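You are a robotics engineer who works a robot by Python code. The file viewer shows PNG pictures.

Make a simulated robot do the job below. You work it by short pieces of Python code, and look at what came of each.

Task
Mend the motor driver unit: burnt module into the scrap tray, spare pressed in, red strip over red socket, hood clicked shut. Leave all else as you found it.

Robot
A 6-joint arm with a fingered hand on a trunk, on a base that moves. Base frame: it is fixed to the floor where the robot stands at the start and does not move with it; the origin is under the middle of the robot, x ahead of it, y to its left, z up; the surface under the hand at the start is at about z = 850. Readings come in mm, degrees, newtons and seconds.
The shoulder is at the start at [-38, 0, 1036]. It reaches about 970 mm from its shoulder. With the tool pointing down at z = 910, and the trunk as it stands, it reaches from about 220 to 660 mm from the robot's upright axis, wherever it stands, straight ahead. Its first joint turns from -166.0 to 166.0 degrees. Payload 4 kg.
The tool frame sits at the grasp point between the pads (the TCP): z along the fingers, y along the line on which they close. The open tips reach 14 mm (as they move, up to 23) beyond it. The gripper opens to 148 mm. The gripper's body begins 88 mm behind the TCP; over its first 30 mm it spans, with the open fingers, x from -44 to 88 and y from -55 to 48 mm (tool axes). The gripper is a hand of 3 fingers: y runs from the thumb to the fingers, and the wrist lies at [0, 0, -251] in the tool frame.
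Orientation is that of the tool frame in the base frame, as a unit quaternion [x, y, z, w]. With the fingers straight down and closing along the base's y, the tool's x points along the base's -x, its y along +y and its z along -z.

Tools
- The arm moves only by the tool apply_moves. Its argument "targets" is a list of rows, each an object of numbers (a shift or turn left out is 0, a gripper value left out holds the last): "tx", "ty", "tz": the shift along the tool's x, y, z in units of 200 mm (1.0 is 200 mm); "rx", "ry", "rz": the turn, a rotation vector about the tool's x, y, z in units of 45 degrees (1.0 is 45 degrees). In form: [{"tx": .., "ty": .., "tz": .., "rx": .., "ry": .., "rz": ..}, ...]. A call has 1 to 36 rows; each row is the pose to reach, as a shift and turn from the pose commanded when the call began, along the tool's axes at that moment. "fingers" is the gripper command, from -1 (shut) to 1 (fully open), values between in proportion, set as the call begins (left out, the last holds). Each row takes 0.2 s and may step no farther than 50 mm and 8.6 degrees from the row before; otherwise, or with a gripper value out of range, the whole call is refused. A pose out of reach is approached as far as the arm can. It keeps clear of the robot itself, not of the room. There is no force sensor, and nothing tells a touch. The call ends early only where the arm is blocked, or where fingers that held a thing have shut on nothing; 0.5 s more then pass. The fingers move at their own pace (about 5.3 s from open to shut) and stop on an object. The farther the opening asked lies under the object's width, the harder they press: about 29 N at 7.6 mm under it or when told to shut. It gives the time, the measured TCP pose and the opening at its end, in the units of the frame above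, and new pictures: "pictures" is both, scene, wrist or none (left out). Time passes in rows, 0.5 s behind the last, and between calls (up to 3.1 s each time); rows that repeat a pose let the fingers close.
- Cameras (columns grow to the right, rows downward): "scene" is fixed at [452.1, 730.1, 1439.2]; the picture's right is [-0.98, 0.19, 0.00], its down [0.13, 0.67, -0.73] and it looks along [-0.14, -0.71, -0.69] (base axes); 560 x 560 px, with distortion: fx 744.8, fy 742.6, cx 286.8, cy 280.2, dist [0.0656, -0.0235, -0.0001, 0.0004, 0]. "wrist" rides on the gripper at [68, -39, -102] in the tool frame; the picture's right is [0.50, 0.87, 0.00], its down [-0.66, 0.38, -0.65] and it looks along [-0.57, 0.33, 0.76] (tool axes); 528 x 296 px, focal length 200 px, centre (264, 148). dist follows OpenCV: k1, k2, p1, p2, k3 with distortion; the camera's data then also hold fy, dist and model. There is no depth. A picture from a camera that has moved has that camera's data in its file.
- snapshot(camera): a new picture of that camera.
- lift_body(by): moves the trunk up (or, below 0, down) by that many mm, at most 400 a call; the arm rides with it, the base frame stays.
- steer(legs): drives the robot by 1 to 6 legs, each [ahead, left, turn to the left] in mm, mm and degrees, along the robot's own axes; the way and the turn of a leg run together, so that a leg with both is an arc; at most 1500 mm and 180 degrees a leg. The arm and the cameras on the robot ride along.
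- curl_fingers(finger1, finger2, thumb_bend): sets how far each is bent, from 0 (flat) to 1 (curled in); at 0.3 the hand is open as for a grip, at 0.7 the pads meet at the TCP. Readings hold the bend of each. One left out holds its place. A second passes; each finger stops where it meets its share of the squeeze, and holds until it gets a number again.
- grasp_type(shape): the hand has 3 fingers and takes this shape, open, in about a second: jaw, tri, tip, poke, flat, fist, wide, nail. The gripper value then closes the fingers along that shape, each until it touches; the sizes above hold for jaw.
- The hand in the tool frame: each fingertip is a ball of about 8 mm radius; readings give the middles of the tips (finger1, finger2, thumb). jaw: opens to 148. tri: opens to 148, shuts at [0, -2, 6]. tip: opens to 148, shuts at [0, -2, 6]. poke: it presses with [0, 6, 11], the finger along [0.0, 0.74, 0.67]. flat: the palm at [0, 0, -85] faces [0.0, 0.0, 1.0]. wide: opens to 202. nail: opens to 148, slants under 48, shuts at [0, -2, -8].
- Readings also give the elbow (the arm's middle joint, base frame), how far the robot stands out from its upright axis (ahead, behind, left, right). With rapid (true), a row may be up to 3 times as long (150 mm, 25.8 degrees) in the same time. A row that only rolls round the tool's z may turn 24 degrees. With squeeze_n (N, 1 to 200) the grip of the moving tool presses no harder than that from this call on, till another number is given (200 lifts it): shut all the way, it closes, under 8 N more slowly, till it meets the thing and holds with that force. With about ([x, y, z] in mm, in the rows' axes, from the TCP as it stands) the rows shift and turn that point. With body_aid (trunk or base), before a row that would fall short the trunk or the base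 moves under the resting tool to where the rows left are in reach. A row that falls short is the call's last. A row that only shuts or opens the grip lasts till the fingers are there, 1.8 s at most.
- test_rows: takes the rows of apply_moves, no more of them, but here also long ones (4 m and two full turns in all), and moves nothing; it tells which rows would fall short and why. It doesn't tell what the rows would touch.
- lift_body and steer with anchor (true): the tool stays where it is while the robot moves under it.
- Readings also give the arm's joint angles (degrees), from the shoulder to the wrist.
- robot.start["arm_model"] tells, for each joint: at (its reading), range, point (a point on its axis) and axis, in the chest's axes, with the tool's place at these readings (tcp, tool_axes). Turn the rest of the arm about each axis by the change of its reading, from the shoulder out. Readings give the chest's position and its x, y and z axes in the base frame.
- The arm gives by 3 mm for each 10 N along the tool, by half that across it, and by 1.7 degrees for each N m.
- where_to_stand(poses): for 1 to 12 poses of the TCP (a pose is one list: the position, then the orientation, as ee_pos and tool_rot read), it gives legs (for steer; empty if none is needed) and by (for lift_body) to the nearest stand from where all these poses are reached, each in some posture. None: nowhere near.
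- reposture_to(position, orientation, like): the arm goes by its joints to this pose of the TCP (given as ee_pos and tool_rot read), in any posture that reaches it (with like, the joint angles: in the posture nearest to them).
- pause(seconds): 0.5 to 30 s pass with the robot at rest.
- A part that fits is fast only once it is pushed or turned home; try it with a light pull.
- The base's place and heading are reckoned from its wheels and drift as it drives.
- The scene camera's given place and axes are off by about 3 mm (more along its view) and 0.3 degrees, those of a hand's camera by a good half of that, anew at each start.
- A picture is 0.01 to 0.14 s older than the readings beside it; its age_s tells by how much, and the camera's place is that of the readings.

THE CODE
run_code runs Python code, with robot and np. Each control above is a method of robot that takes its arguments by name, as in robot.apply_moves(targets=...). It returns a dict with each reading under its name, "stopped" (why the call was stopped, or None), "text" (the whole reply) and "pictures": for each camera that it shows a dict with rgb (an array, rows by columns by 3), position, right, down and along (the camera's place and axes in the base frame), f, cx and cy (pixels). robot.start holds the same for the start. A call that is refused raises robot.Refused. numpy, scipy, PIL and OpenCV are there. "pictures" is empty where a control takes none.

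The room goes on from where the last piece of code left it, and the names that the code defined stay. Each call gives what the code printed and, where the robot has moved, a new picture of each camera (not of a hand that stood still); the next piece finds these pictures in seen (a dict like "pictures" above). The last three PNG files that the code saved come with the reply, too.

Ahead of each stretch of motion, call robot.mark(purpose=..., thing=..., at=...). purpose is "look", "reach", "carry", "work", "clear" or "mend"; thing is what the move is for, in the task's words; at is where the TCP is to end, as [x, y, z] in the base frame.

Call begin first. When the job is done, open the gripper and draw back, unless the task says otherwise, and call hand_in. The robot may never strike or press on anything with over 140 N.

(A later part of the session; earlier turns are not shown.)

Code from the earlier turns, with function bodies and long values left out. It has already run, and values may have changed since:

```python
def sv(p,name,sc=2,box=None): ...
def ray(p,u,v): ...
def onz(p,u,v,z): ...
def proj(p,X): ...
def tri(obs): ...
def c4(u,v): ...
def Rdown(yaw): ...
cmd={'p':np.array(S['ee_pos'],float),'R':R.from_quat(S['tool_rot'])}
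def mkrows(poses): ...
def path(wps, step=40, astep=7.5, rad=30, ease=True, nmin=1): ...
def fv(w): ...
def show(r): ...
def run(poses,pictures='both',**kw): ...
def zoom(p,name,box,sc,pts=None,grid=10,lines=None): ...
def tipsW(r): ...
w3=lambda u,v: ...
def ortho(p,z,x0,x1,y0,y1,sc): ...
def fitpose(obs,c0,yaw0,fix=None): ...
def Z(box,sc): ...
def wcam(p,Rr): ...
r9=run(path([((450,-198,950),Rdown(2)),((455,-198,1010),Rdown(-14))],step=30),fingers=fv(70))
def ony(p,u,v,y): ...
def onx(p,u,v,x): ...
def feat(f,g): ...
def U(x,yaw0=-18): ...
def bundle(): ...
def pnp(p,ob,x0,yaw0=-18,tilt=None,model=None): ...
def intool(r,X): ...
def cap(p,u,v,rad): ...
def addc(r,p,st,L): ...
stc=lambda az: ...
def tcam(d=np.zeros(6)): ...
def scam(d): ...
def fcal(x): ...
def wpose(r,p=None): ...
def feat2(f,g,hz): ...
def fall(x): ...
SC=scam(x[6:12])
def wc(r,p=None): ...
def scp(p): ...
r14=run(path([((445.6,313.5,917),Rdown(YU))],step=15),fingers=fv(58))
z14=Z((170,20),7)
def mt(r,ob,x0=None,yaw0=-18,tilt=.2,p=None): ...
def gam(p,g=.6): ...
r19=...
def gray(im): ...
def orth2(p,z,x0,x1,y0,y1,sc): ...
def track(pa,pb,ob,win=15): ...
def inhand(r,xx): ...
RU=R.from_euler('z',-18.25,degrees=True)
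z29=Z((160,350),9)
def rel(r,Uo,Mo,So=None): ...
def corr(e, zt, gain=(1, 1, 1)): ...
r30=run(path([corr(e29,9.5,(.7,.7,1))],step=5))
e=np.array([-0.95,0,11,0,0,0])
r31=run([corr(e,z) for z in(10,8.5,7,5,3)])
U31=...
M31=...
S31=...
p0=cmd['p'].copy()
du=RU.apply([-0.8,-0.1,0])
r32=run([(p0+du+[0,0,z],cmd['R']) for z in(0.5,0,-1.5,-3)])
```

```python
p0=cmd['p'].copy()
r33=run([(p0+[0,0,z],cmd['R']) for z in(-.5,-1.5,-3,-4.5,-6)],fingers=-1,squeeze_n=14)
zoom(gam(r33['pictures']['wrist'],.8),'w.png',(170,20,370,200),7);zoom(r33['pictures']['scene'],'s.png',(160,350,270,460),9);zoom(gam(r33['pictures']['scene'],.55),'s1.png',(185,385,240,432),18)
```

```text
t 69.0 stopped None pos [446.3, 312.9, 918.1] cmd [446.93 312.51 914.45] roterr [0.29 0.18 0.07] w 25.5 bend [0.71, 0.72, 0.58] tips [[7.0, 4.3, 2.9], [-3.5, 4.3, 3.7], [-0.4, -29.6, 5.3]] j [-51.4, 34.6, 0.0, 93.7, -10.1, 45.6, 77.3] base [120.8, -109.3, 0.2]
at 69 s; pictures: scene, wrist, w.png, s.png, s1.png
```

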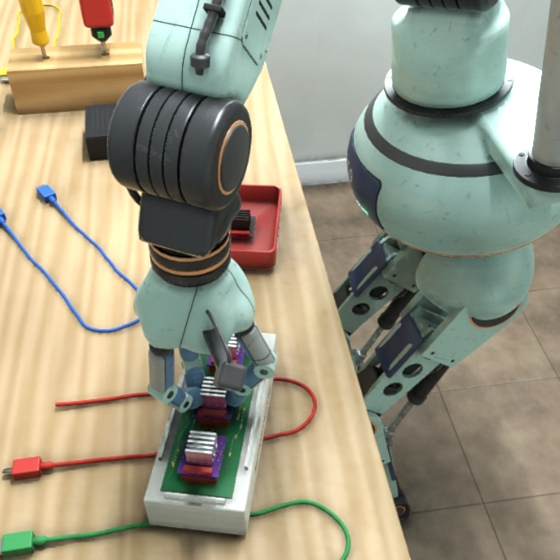

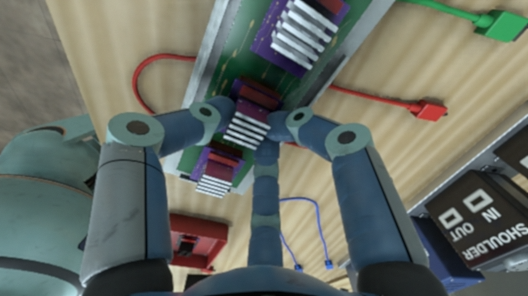

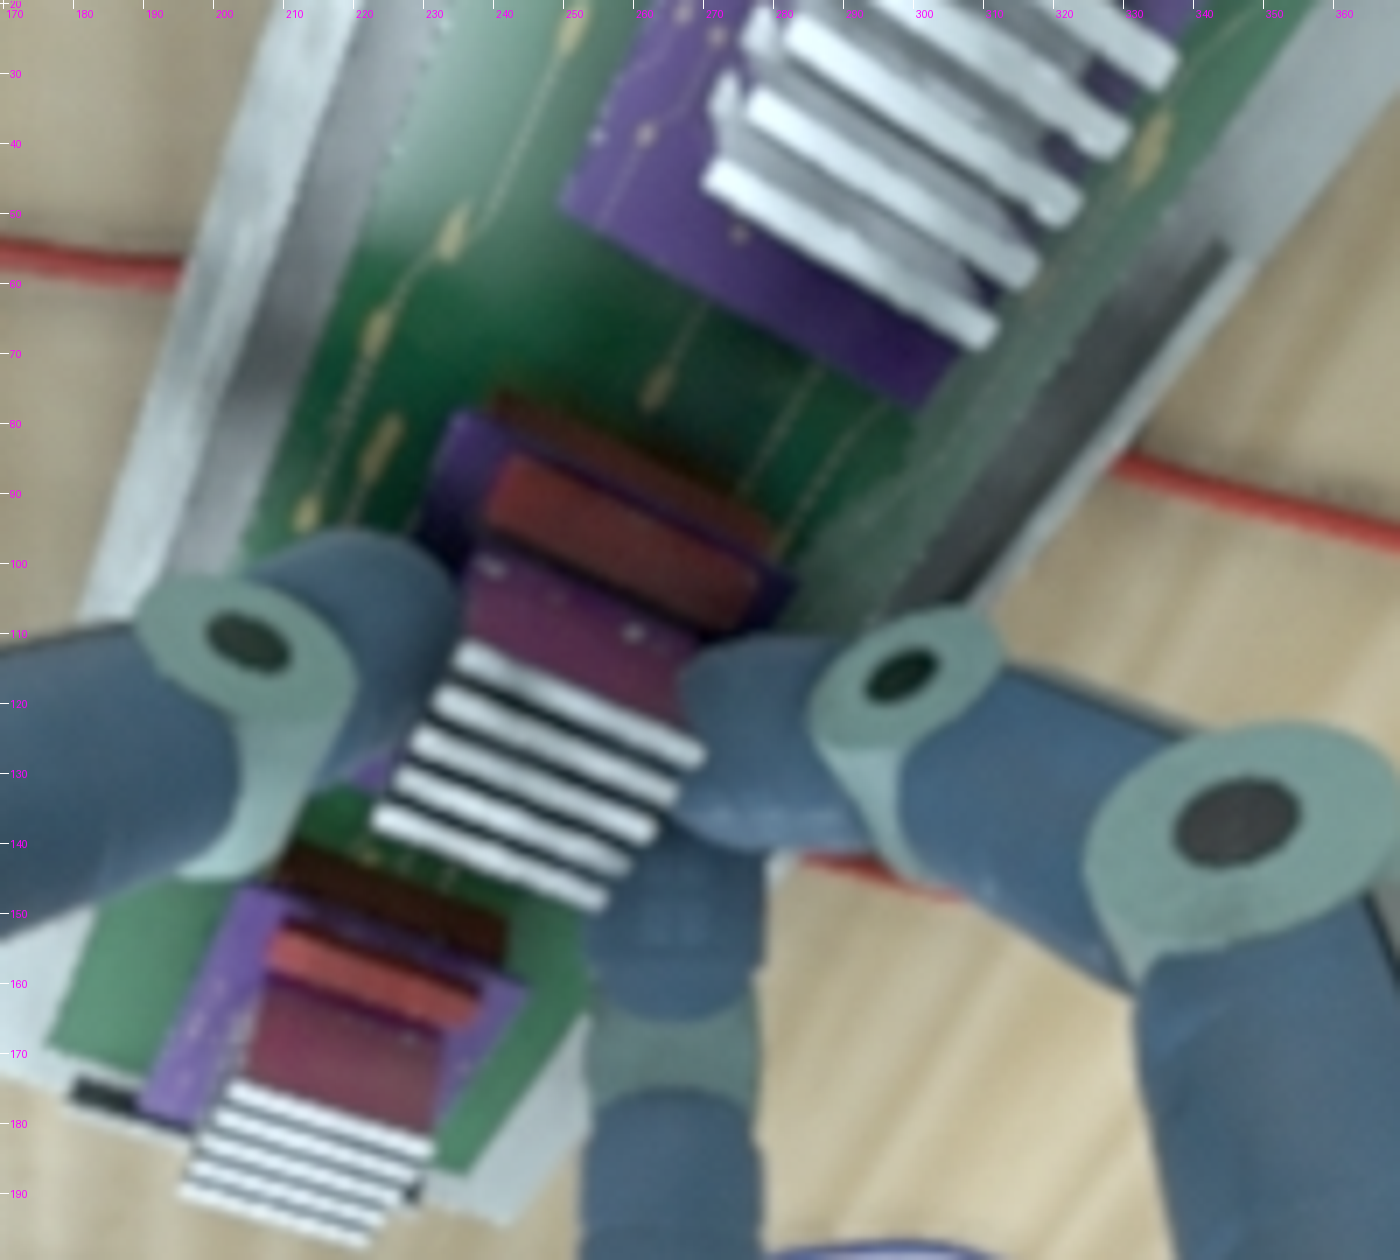

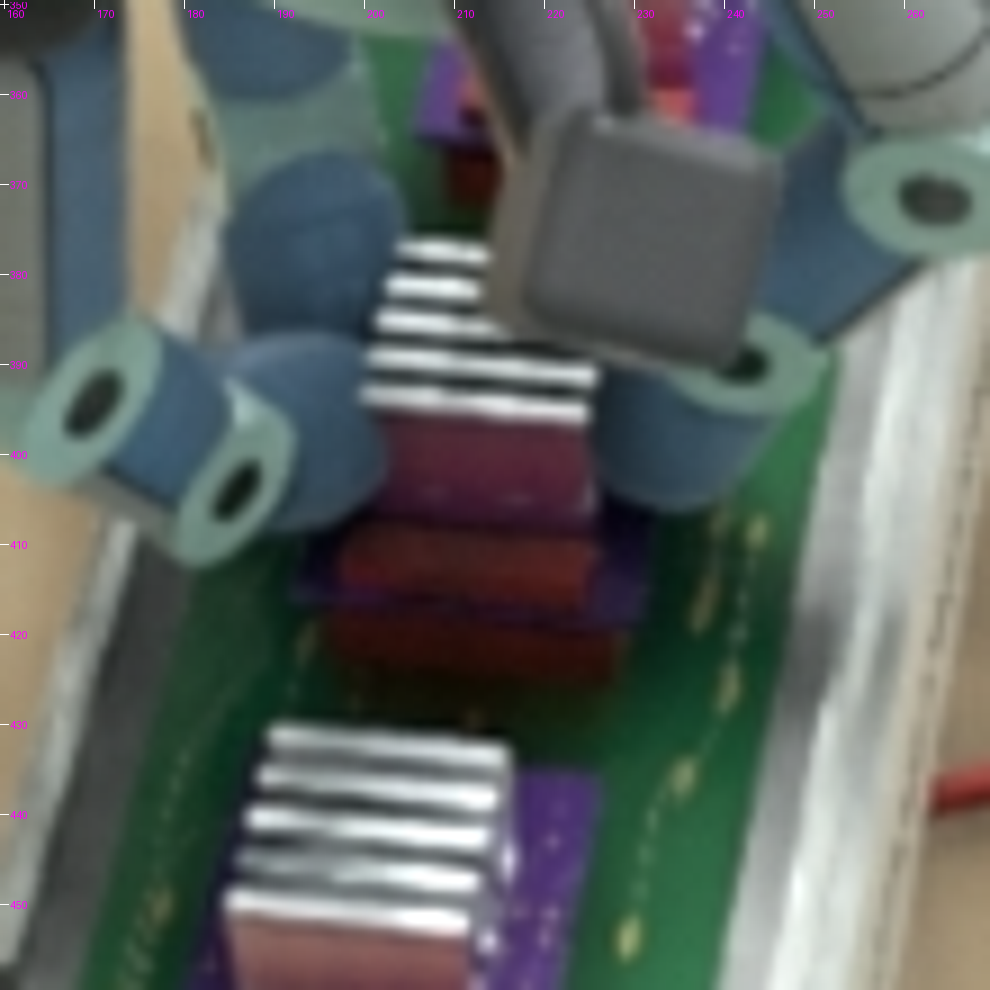

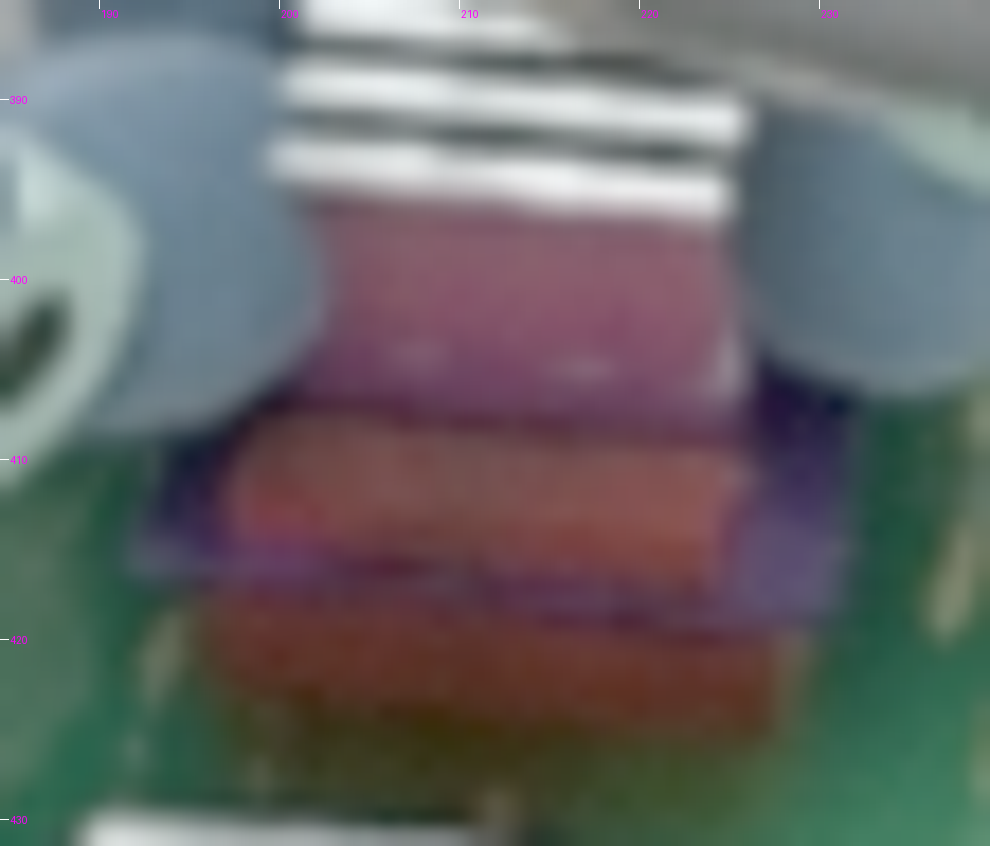

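```python
p0=cmd['p'].copy()
r34=run([(p0+[0,0,z],cmd['R']) for z in(-2,-4)])
r35=run([(np.r_[p0[:2],z],cmd['R']) for z in(914,917.5,920.5,922)])
for i,r in enumerate((r34,r35)): zoom(gam(r['pictures']['scene'],.55),'s%d.png'%i,(185,372,240,432),16)
zoom(gam(r35['pictures']['wrist'],.8),'w.png',(170,20,370,200),7)
```

```text
t 69.6 stopped None pos [446.3, 312.8, 917.9] cmd [446.93 312.51 910.45] roterr [ 0.32  0.34 -0.09] w 26.0 bend [0.71, 0.72, 0.58] tips [[7.0, 4.3, 2.9], [-3.5, 4.3, 3.7], [-0.4, -29.6, 5.3]] j [-51.3, 34.7, 0.0, 93.6, -9.9, 45.4, 77.2] base [120.8, -109.3, 0.2]
t 70.5 stopped None pos [446.4, 312.4, 920.1] cmd [446.93 312.51 922.  ] roterr [-0.09  0.33 -0.1 ] w 24.9 bend [0.71, 0.71, 0.58] tips [[7.0, 4.3, 2.9], [-3.5, 4.3, 3.7], [-0.4, -29.6, 5.3]] j [-51.4, 34.5, 0.0, 93.6, -10.2, 45.9, 77.3] base [120.8, -109.3, 0.2]
at 71 s; pictures: scene, wrist, s0.png, s1.png, w.png
```

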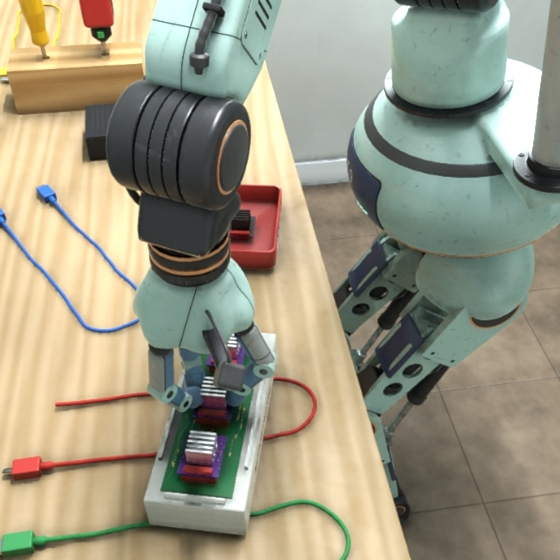

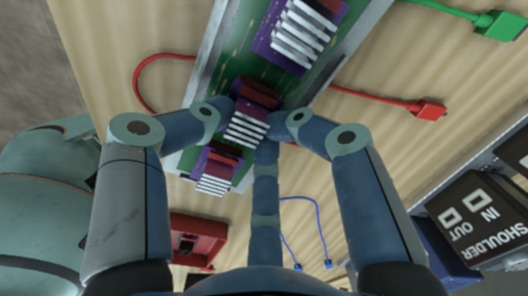

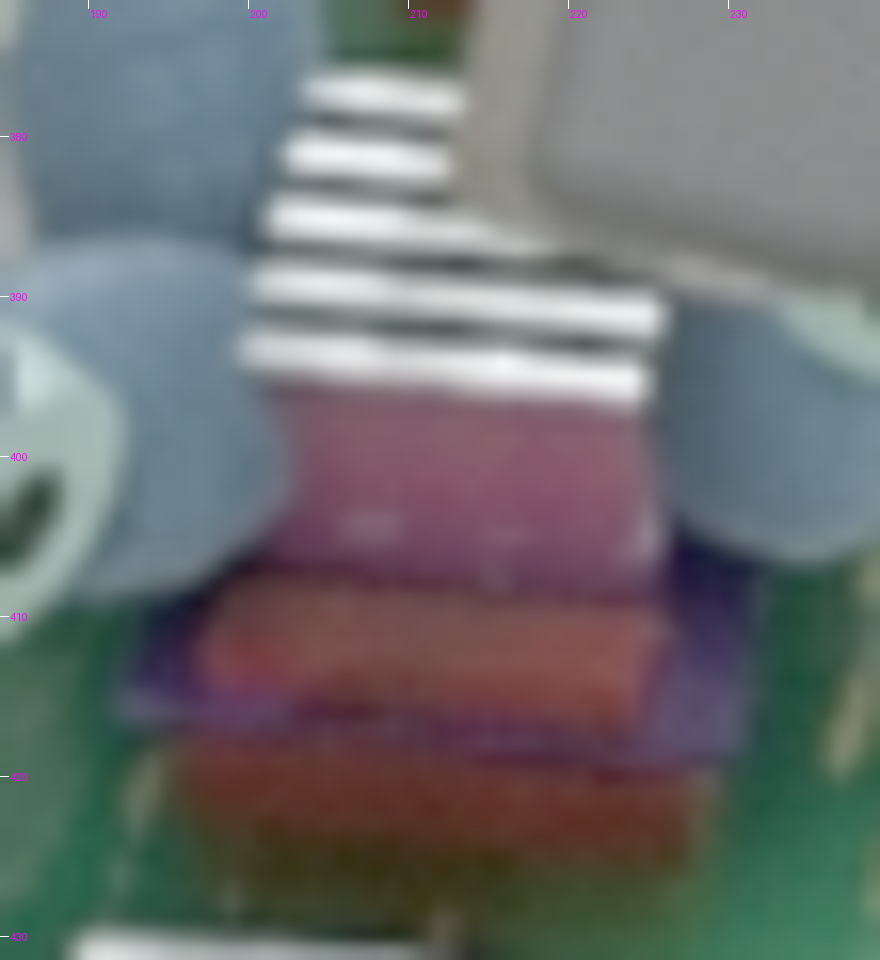

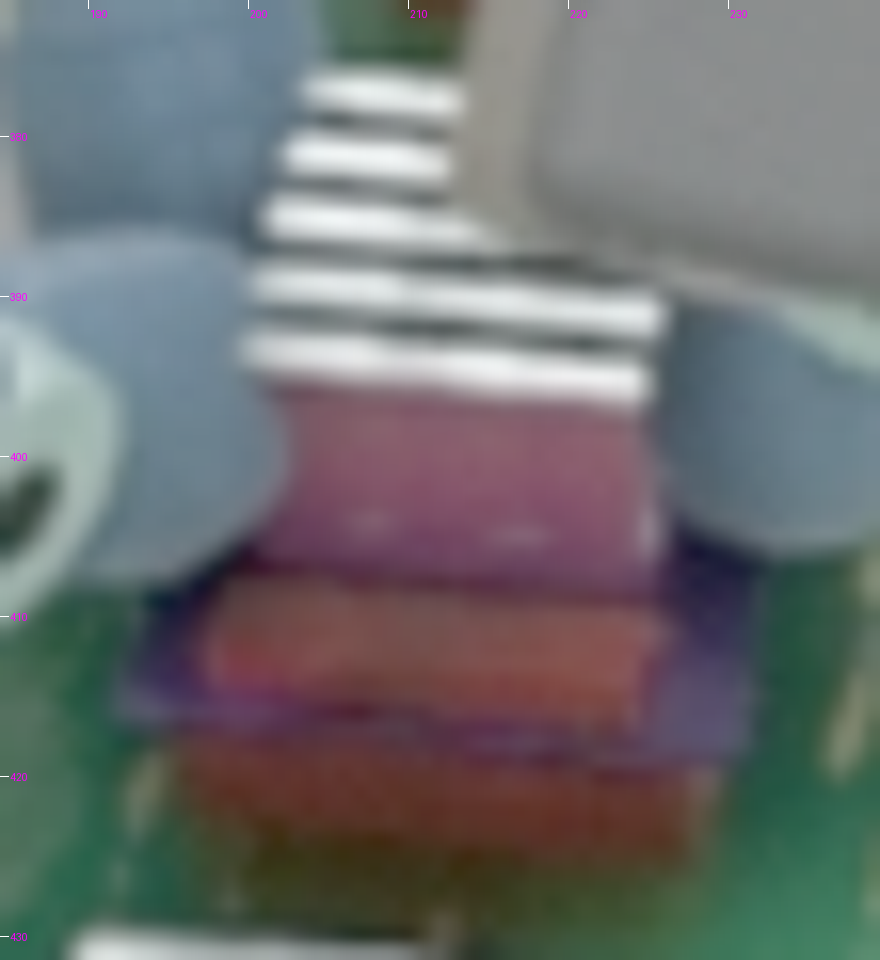

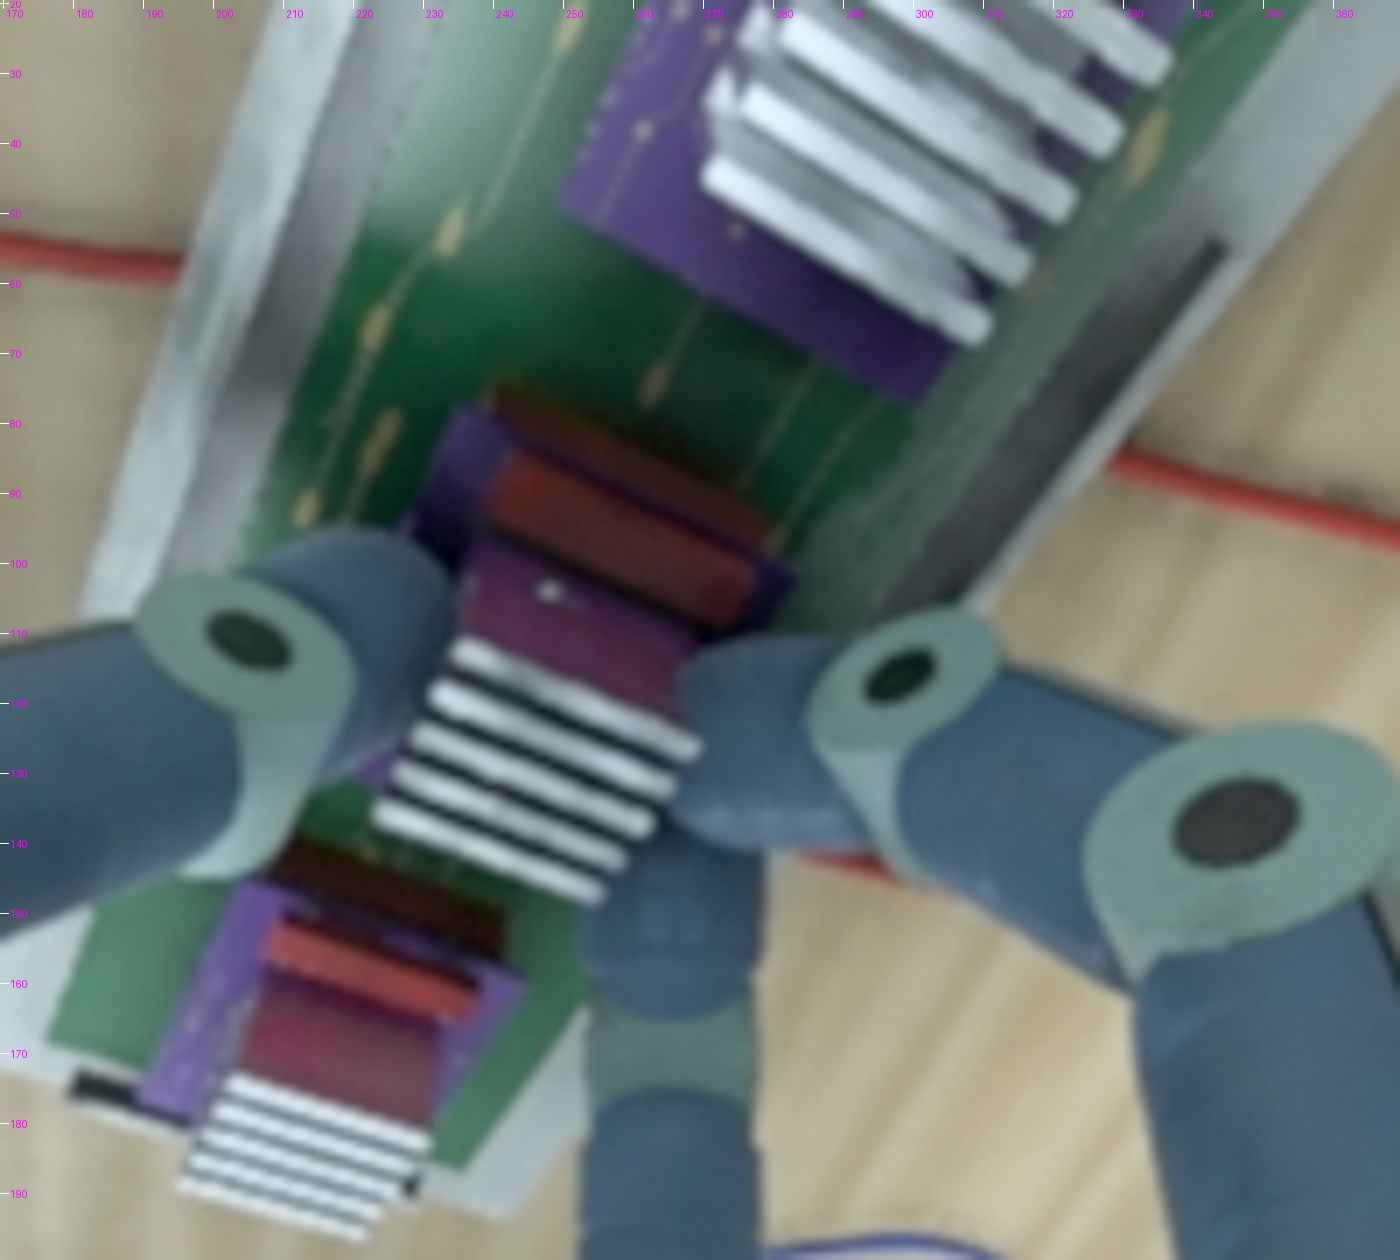

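```python
s19=scp(r19['pictures']['scene'])
zoom(s19,'s.png',(70,80,250,170),7)
c9=wc(r9)
print([onz(c9,*w3(*q),889) for q in[(630,380),(805,421)]])
hs=[onz(c9,*w3(*q),912) for q in[(731,294),(774,305),(824,127),(775,113)]];print(hs,np.mean(hs,0))
```

```text
[array([ 548.19, -247.24,  889.  ]), array([ 548.96, -165.57,  889.  ])]
[array([ 483.05, -213.64,  912.  ]), array([ 482.98, -197.72,  912.  ]), array([ 422.15, -198.48,  912.  ]), array([ 422.57, -213.53,  912.  ])] [ 452.69 -205.84  912.  ]
at 71 s; pictures: s.png
```

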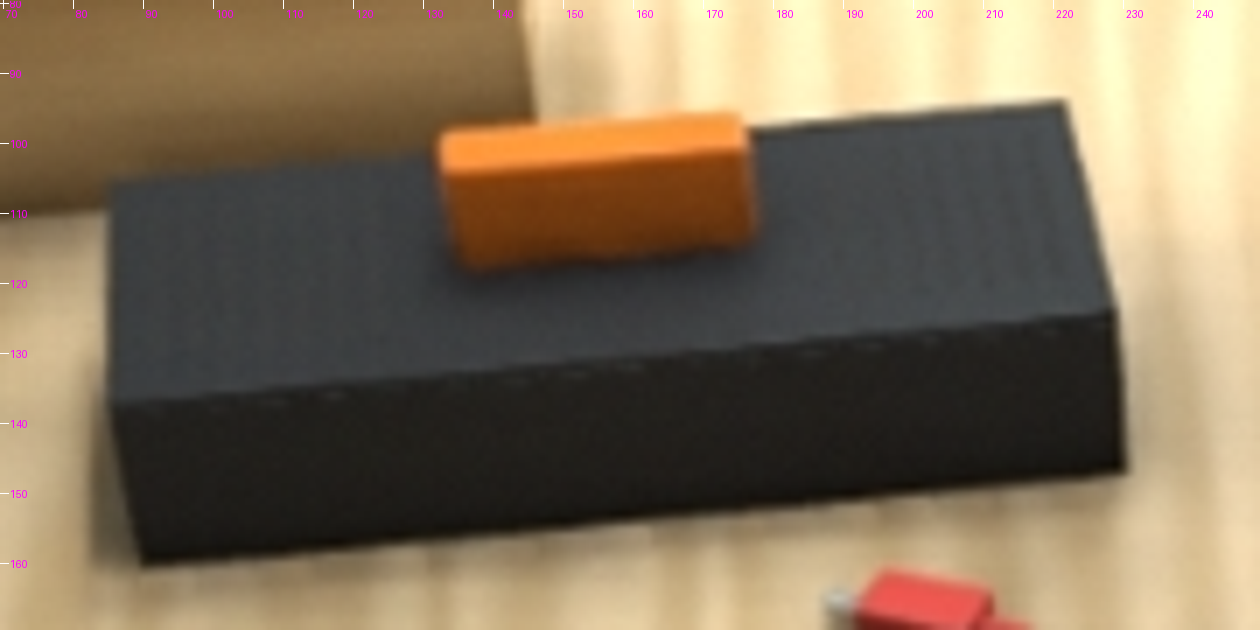

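```python
zh=Z((70,80),7);ha,hb,hh=41.36,97.2,38.7
HS=[((ha,hb,0),zh(108,184)),((-ha,hb,0),zh(108,404)),((-ha,-hb,0),zh(1117,311)),((ha,-hb,0),zh(1067,99)),((-ha,hb,-hh),zh(140,569)),((-ha,-hb,-hh),zh(1128,474))]
print(pnp(SC,HS,(452,-206,890),yaw0=-90,tilt=.1))
robot.mark(purpose="clear",thing="spare module",at=[447,312,960])
r36=run([(np.r_[cmd['p'][:2],920],cmd['R'])]*4,fingers=fv(56),pictures='both')
robot.mark(purpose="reach",thing="hood handle",at=[452,-215,905])
ps=path([((447,312,978),Rdown(-110)),((480,60,985),Rdown(-145)),((452.5,-214,970),Rdown(-180.3)),((452.5,-214,938),Rdown(-180.3))],step=42,astep=8,rad=30)
print(robot.test_rows(targets=mkrows(ps))['text'])
r37=run(ps)
sv(r37['pictures']['wrist'],'w.png',3);zoom(r37['pictures']['scene'],'s.png',(130,300,290,550),6)
```

```text
(array([ 452.73, -204.28,  888.52,   -0.  ,    0.01,   -0.63]), 0.25)
t 71.8 stopped None pos [446.6, 312.3, 920.3] cmd [446.93 312.51 920.  ] roterr [-0.03  0.23 -0.1 ] w 55.7 bend [0.55, 0.55, 0.54] tips [[31.1, 17.4, 5.8], [-30.9, 17.8, 6.3], [0.2, -37.1, 5.6]] j [-51.5, 34.4, 0.0, 93.7, -10.4, 45.8, 77.6] base [120.8, -109.3, 0.2]
every row is in reach
fingertips at the last pose, as now bent (base frame): [[484.0, -232.0, 933.0], [422.0, -231.0, 933.0], [454.0, -176.0, 932.0]]
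t 75.4 stopped None pos [452.8, -212.9, 938.0] cmd [ 452.5 -214.   938. ] roterr [0.   0.   0.07] w 54.7 bend [0.55, 0.55, 0.55] tips [[31.1, 17.4, 5.8], [-30.9, 17.8, 6.3], [0.1, -36.2, 5.7]] j [16.5, 10.7, 0.0, 128.3, 4.1, 33.4, 70.4] base [120.8, -109.3, 0.2]
at 75 s; pictures: scene, wrist, w.png, s.png
```

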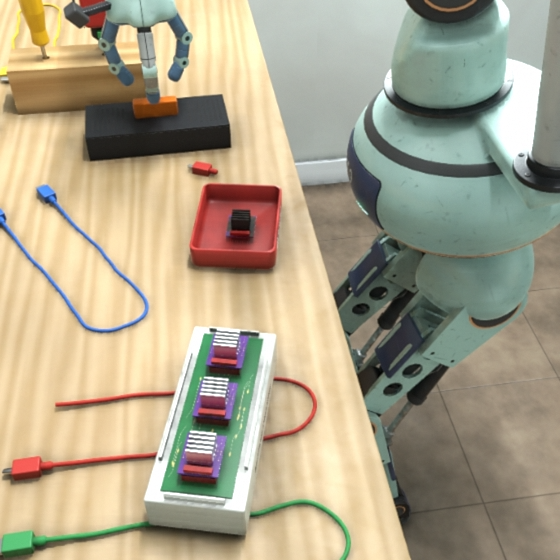

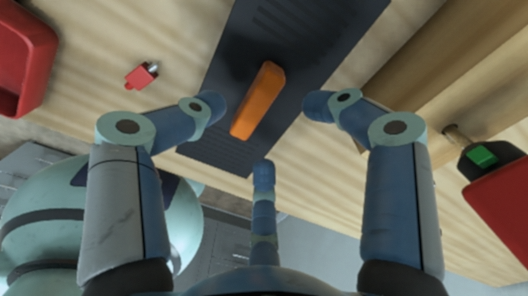

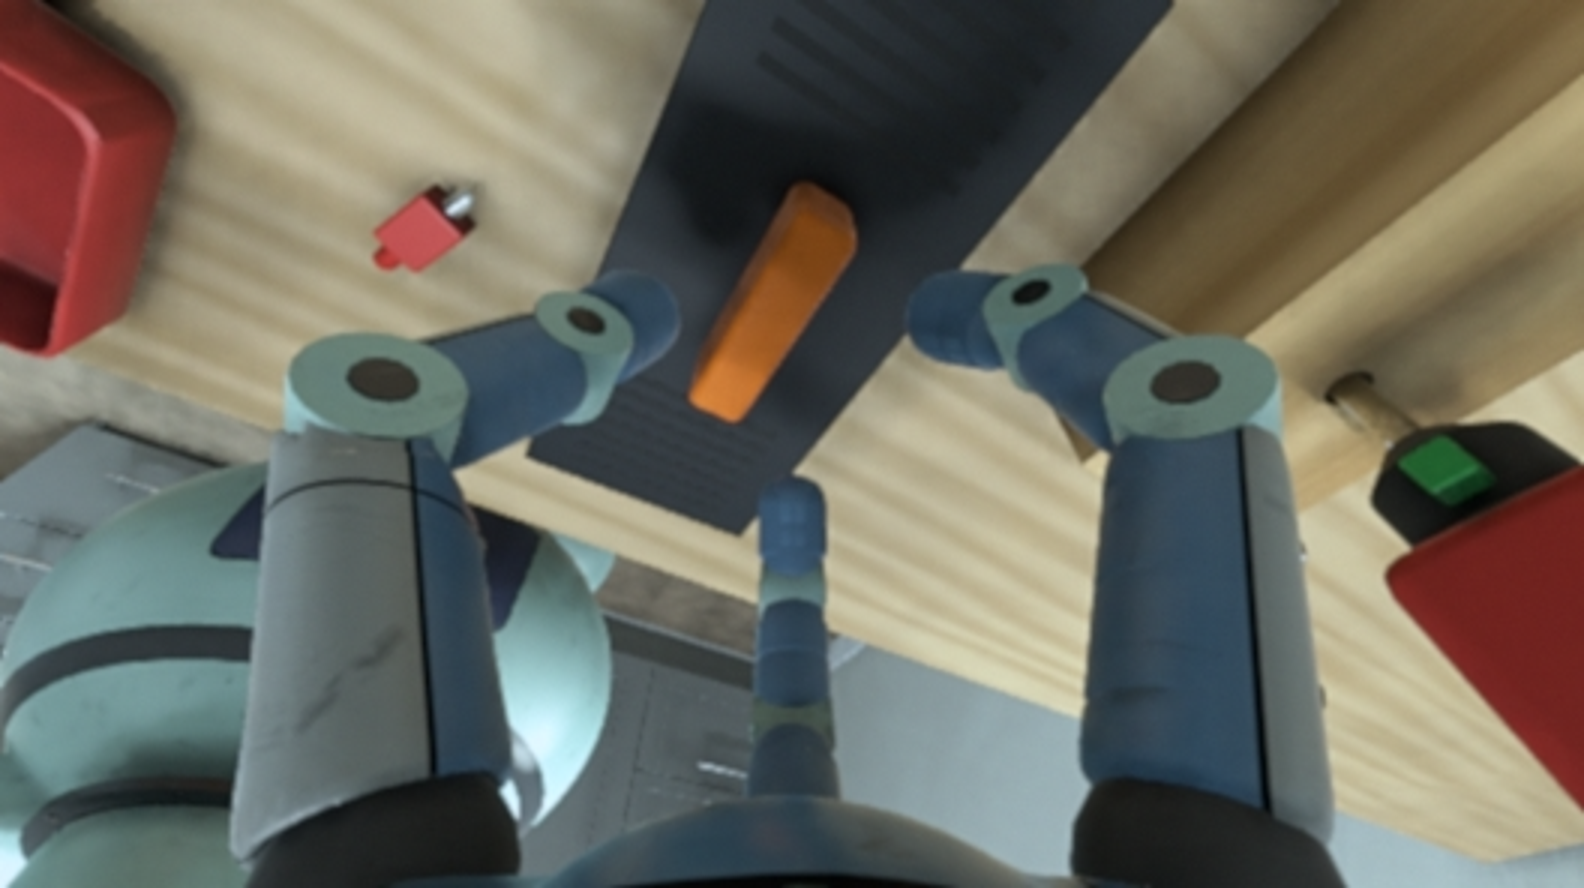

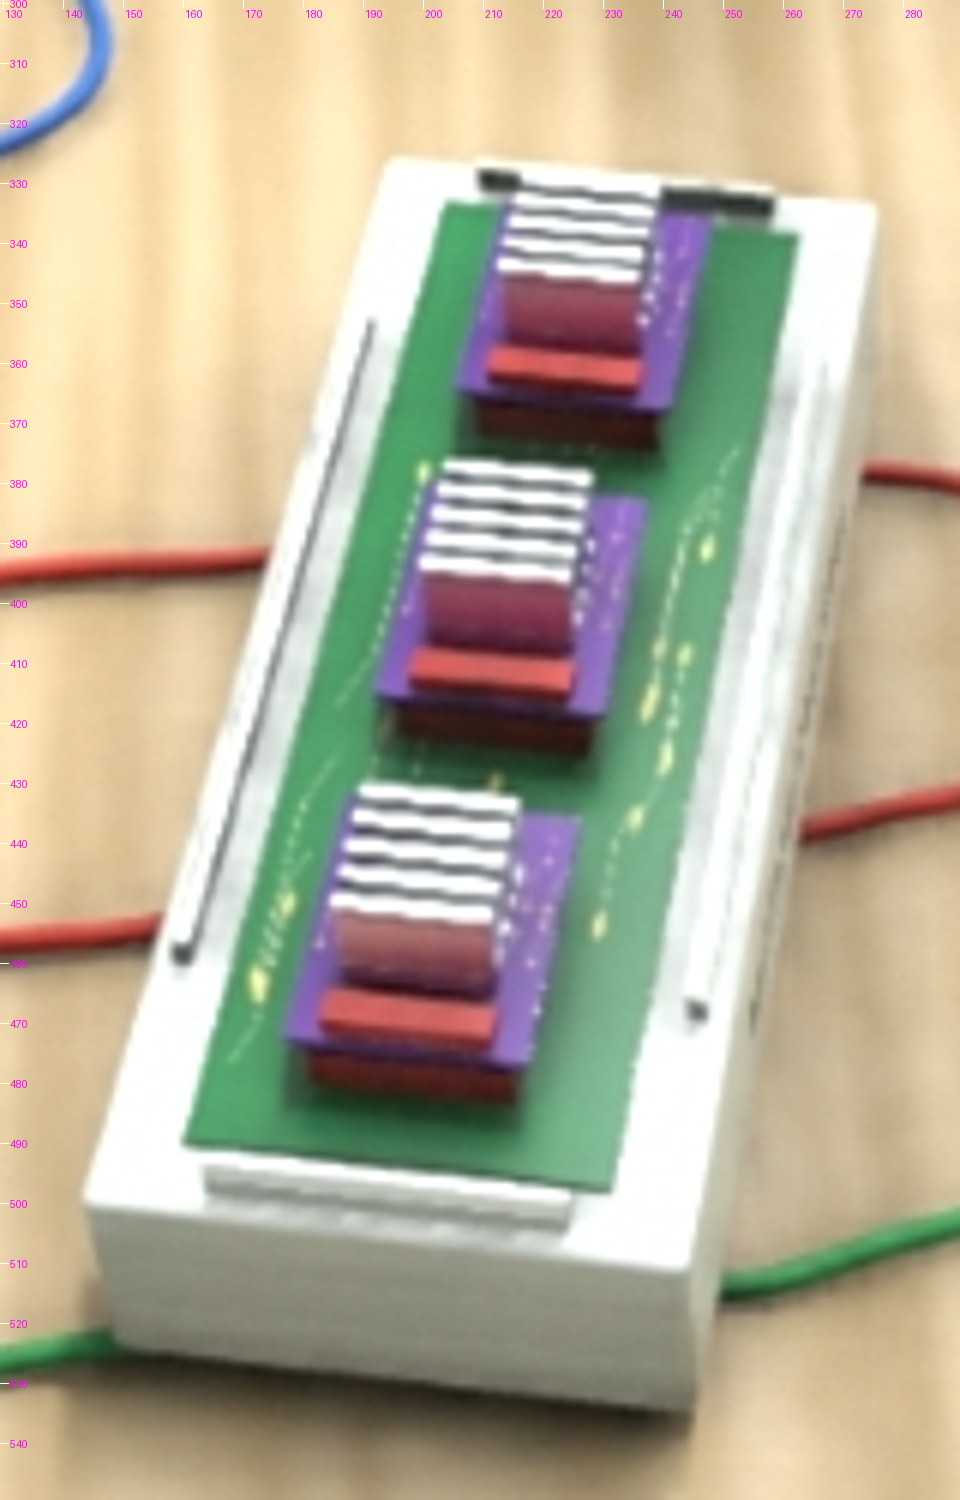

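```python
c=wc(r37)
H37=[((-ha,-hb,0),w3(526,457)),((ha,-hb,0),w3(740,536)),((ha,hb,0),w3(1174,3)),((-7.5,-30,23),w3(689,401)),((7.5,-30,23),w3(738,424)),((7.5,30,23),w3(859,243))]
xh,e=pnp(c,H37,(452,-206,889),yaw0=-90,tilt=.15);print(xh,e,c['tR'].inv().apply(xh[:3]-c['tp']),c['tp'])
YH=-180+xh[5]
tgt=xh[:3]-Rdown(YH).apply([0,-9,16.5]);d=tgt-c['tp'];print(d,YH)
assert np.abs(d[:2]).max()<5 and -38<d[2]<-28
r38=run(path([(cmd['p']+d,Rdown(YH))],step=15),fingers=fv(44))
sv(r38['pictures']['wrist'],'w.png',3)
```

```text
[ 451.72 -206.19  887.1     0.08    0.01   -0.52] 0.25 [-0.89 -7.23 51.71] [ 452.6  -213.44  938.81]
[ -0.96  -1.76 -35.21] -180.51725885451117
t 76.5 stopped None pos [452.6, -215.3, 905.4] cmd [ 451.54 -215.76  902.79] roterr [-0.11  0.    0.4 ] w 43.8 bend [0.59, 0.58, 0.58] tips [[25.0, 14.6, 5.8], [-26.3, 14.8, 6.1], [-0.5, -30.2, 5.7]] j [16.6, 15.5, 0.0, 129.4, 4.8, 27.5, 69.4] base [120.8, -109.3, 0.2]
at 77 s; pictures: scene, wrist, w.png
```

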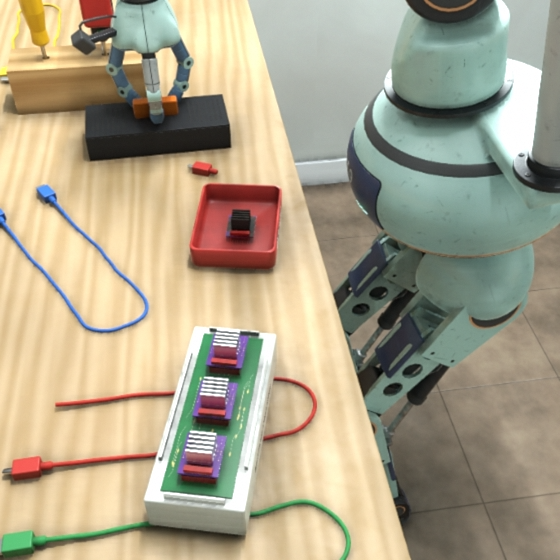

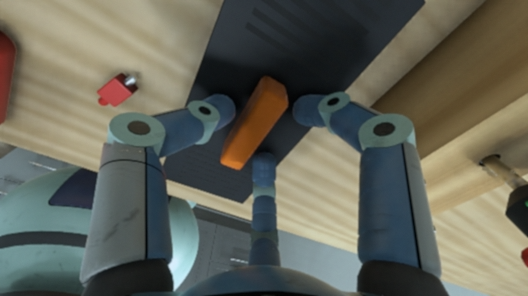

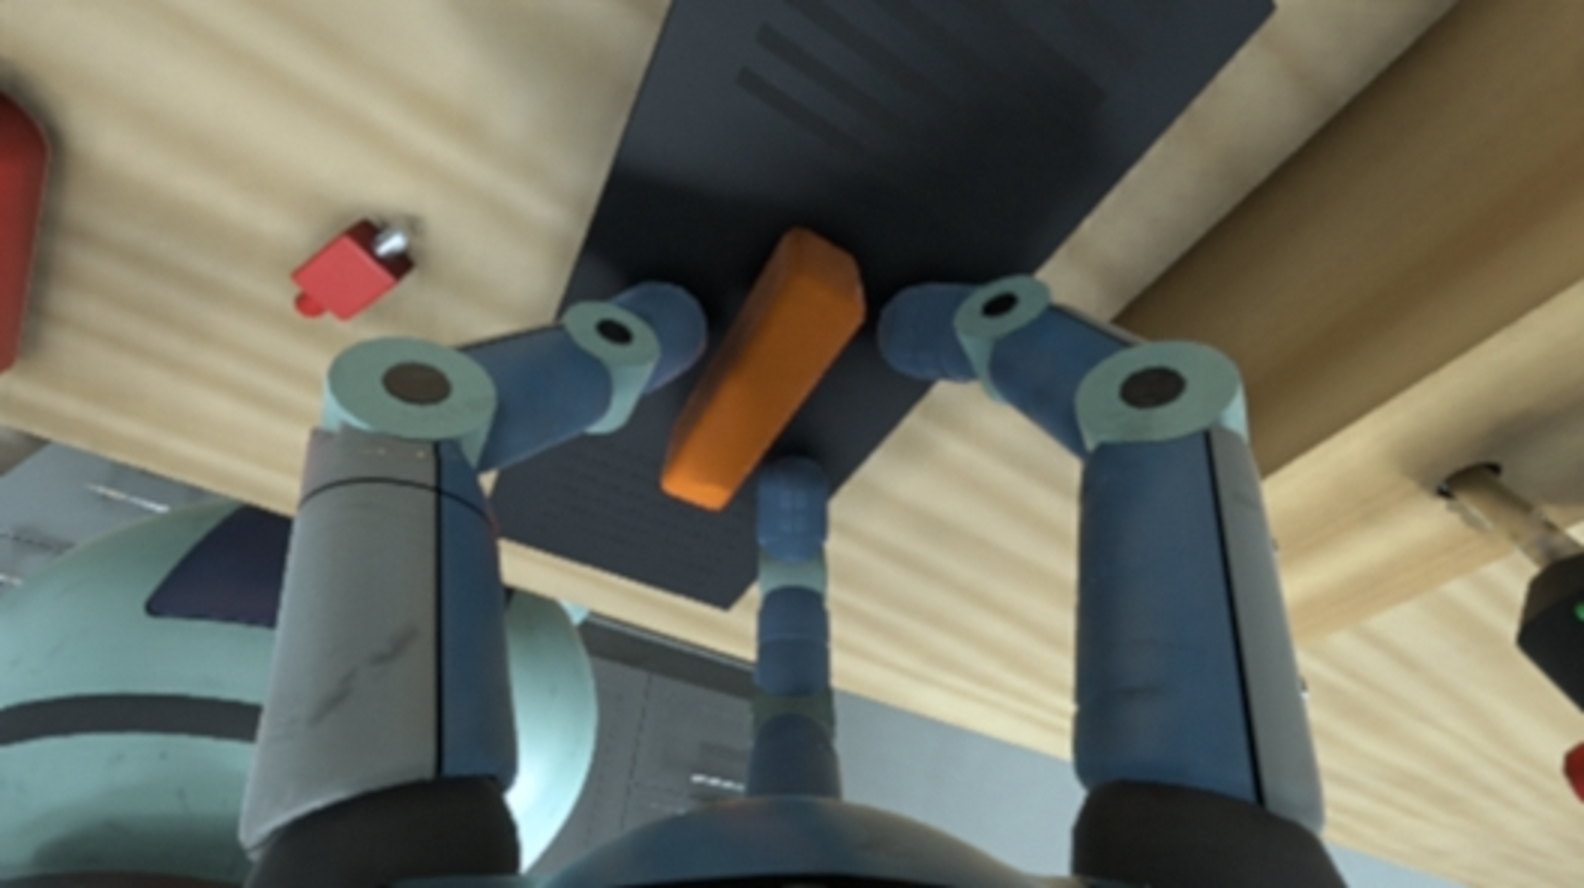

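```python
r39=run([(cmd['p'],cmd['R'])],fingers=-1,squeeze_n=10)
assert 12<r39['gripper_width']<24
robot.mark(purpose="carry",thing="hood",at=[444,314,948])
r40=run(path([(cmd['p']+[0,0,25],cmd['R'])],step=10))
sv(r39['pictures']['wrist'],'w0.png',3);sv(r40['pictures']['wrist'],'w.png',3);zoom(r40['pictures']['scene'],'s.png',(70,60,250,170),7)
```

```text
t 79.1 stopped None pos [452.2, -214.9, 905.1] cmd [ 451.54 -215.76  902.79] roterr [ 0.    0.11 -0.06] w 18.0 bend [0.71, 0.7, 0.62] tips [[5.2, 4.6, 4.5], [-6.9, 5.1, 4.3], [0.6, -21.6, 6.1]] j [16.7, 15.5, 0.0, 129.5, 5.1, 27.4, 69.5] base [120.8, -109.3, 0.2]
t 80.2 stopped None pos [452.9, -214.7, 929.3] cmd [ 451.54 -215.76  927.79] roterr [-0.11  0.   -0.17] w 17.5 bend [0.71, 0.7, 0.62] tips [[5.2, 4.6, 4.5], [-6.9, 5.1, 4.3], [0.6, -21.6, 6.1]] j [16.7, 11.9, 0.0, 128.9, 4.3, 31.4, 70.3] base [120.8, -109.3, 0.2]
at 80 s; pictures: scene, wrist, w0.png, w.png, s.png
```

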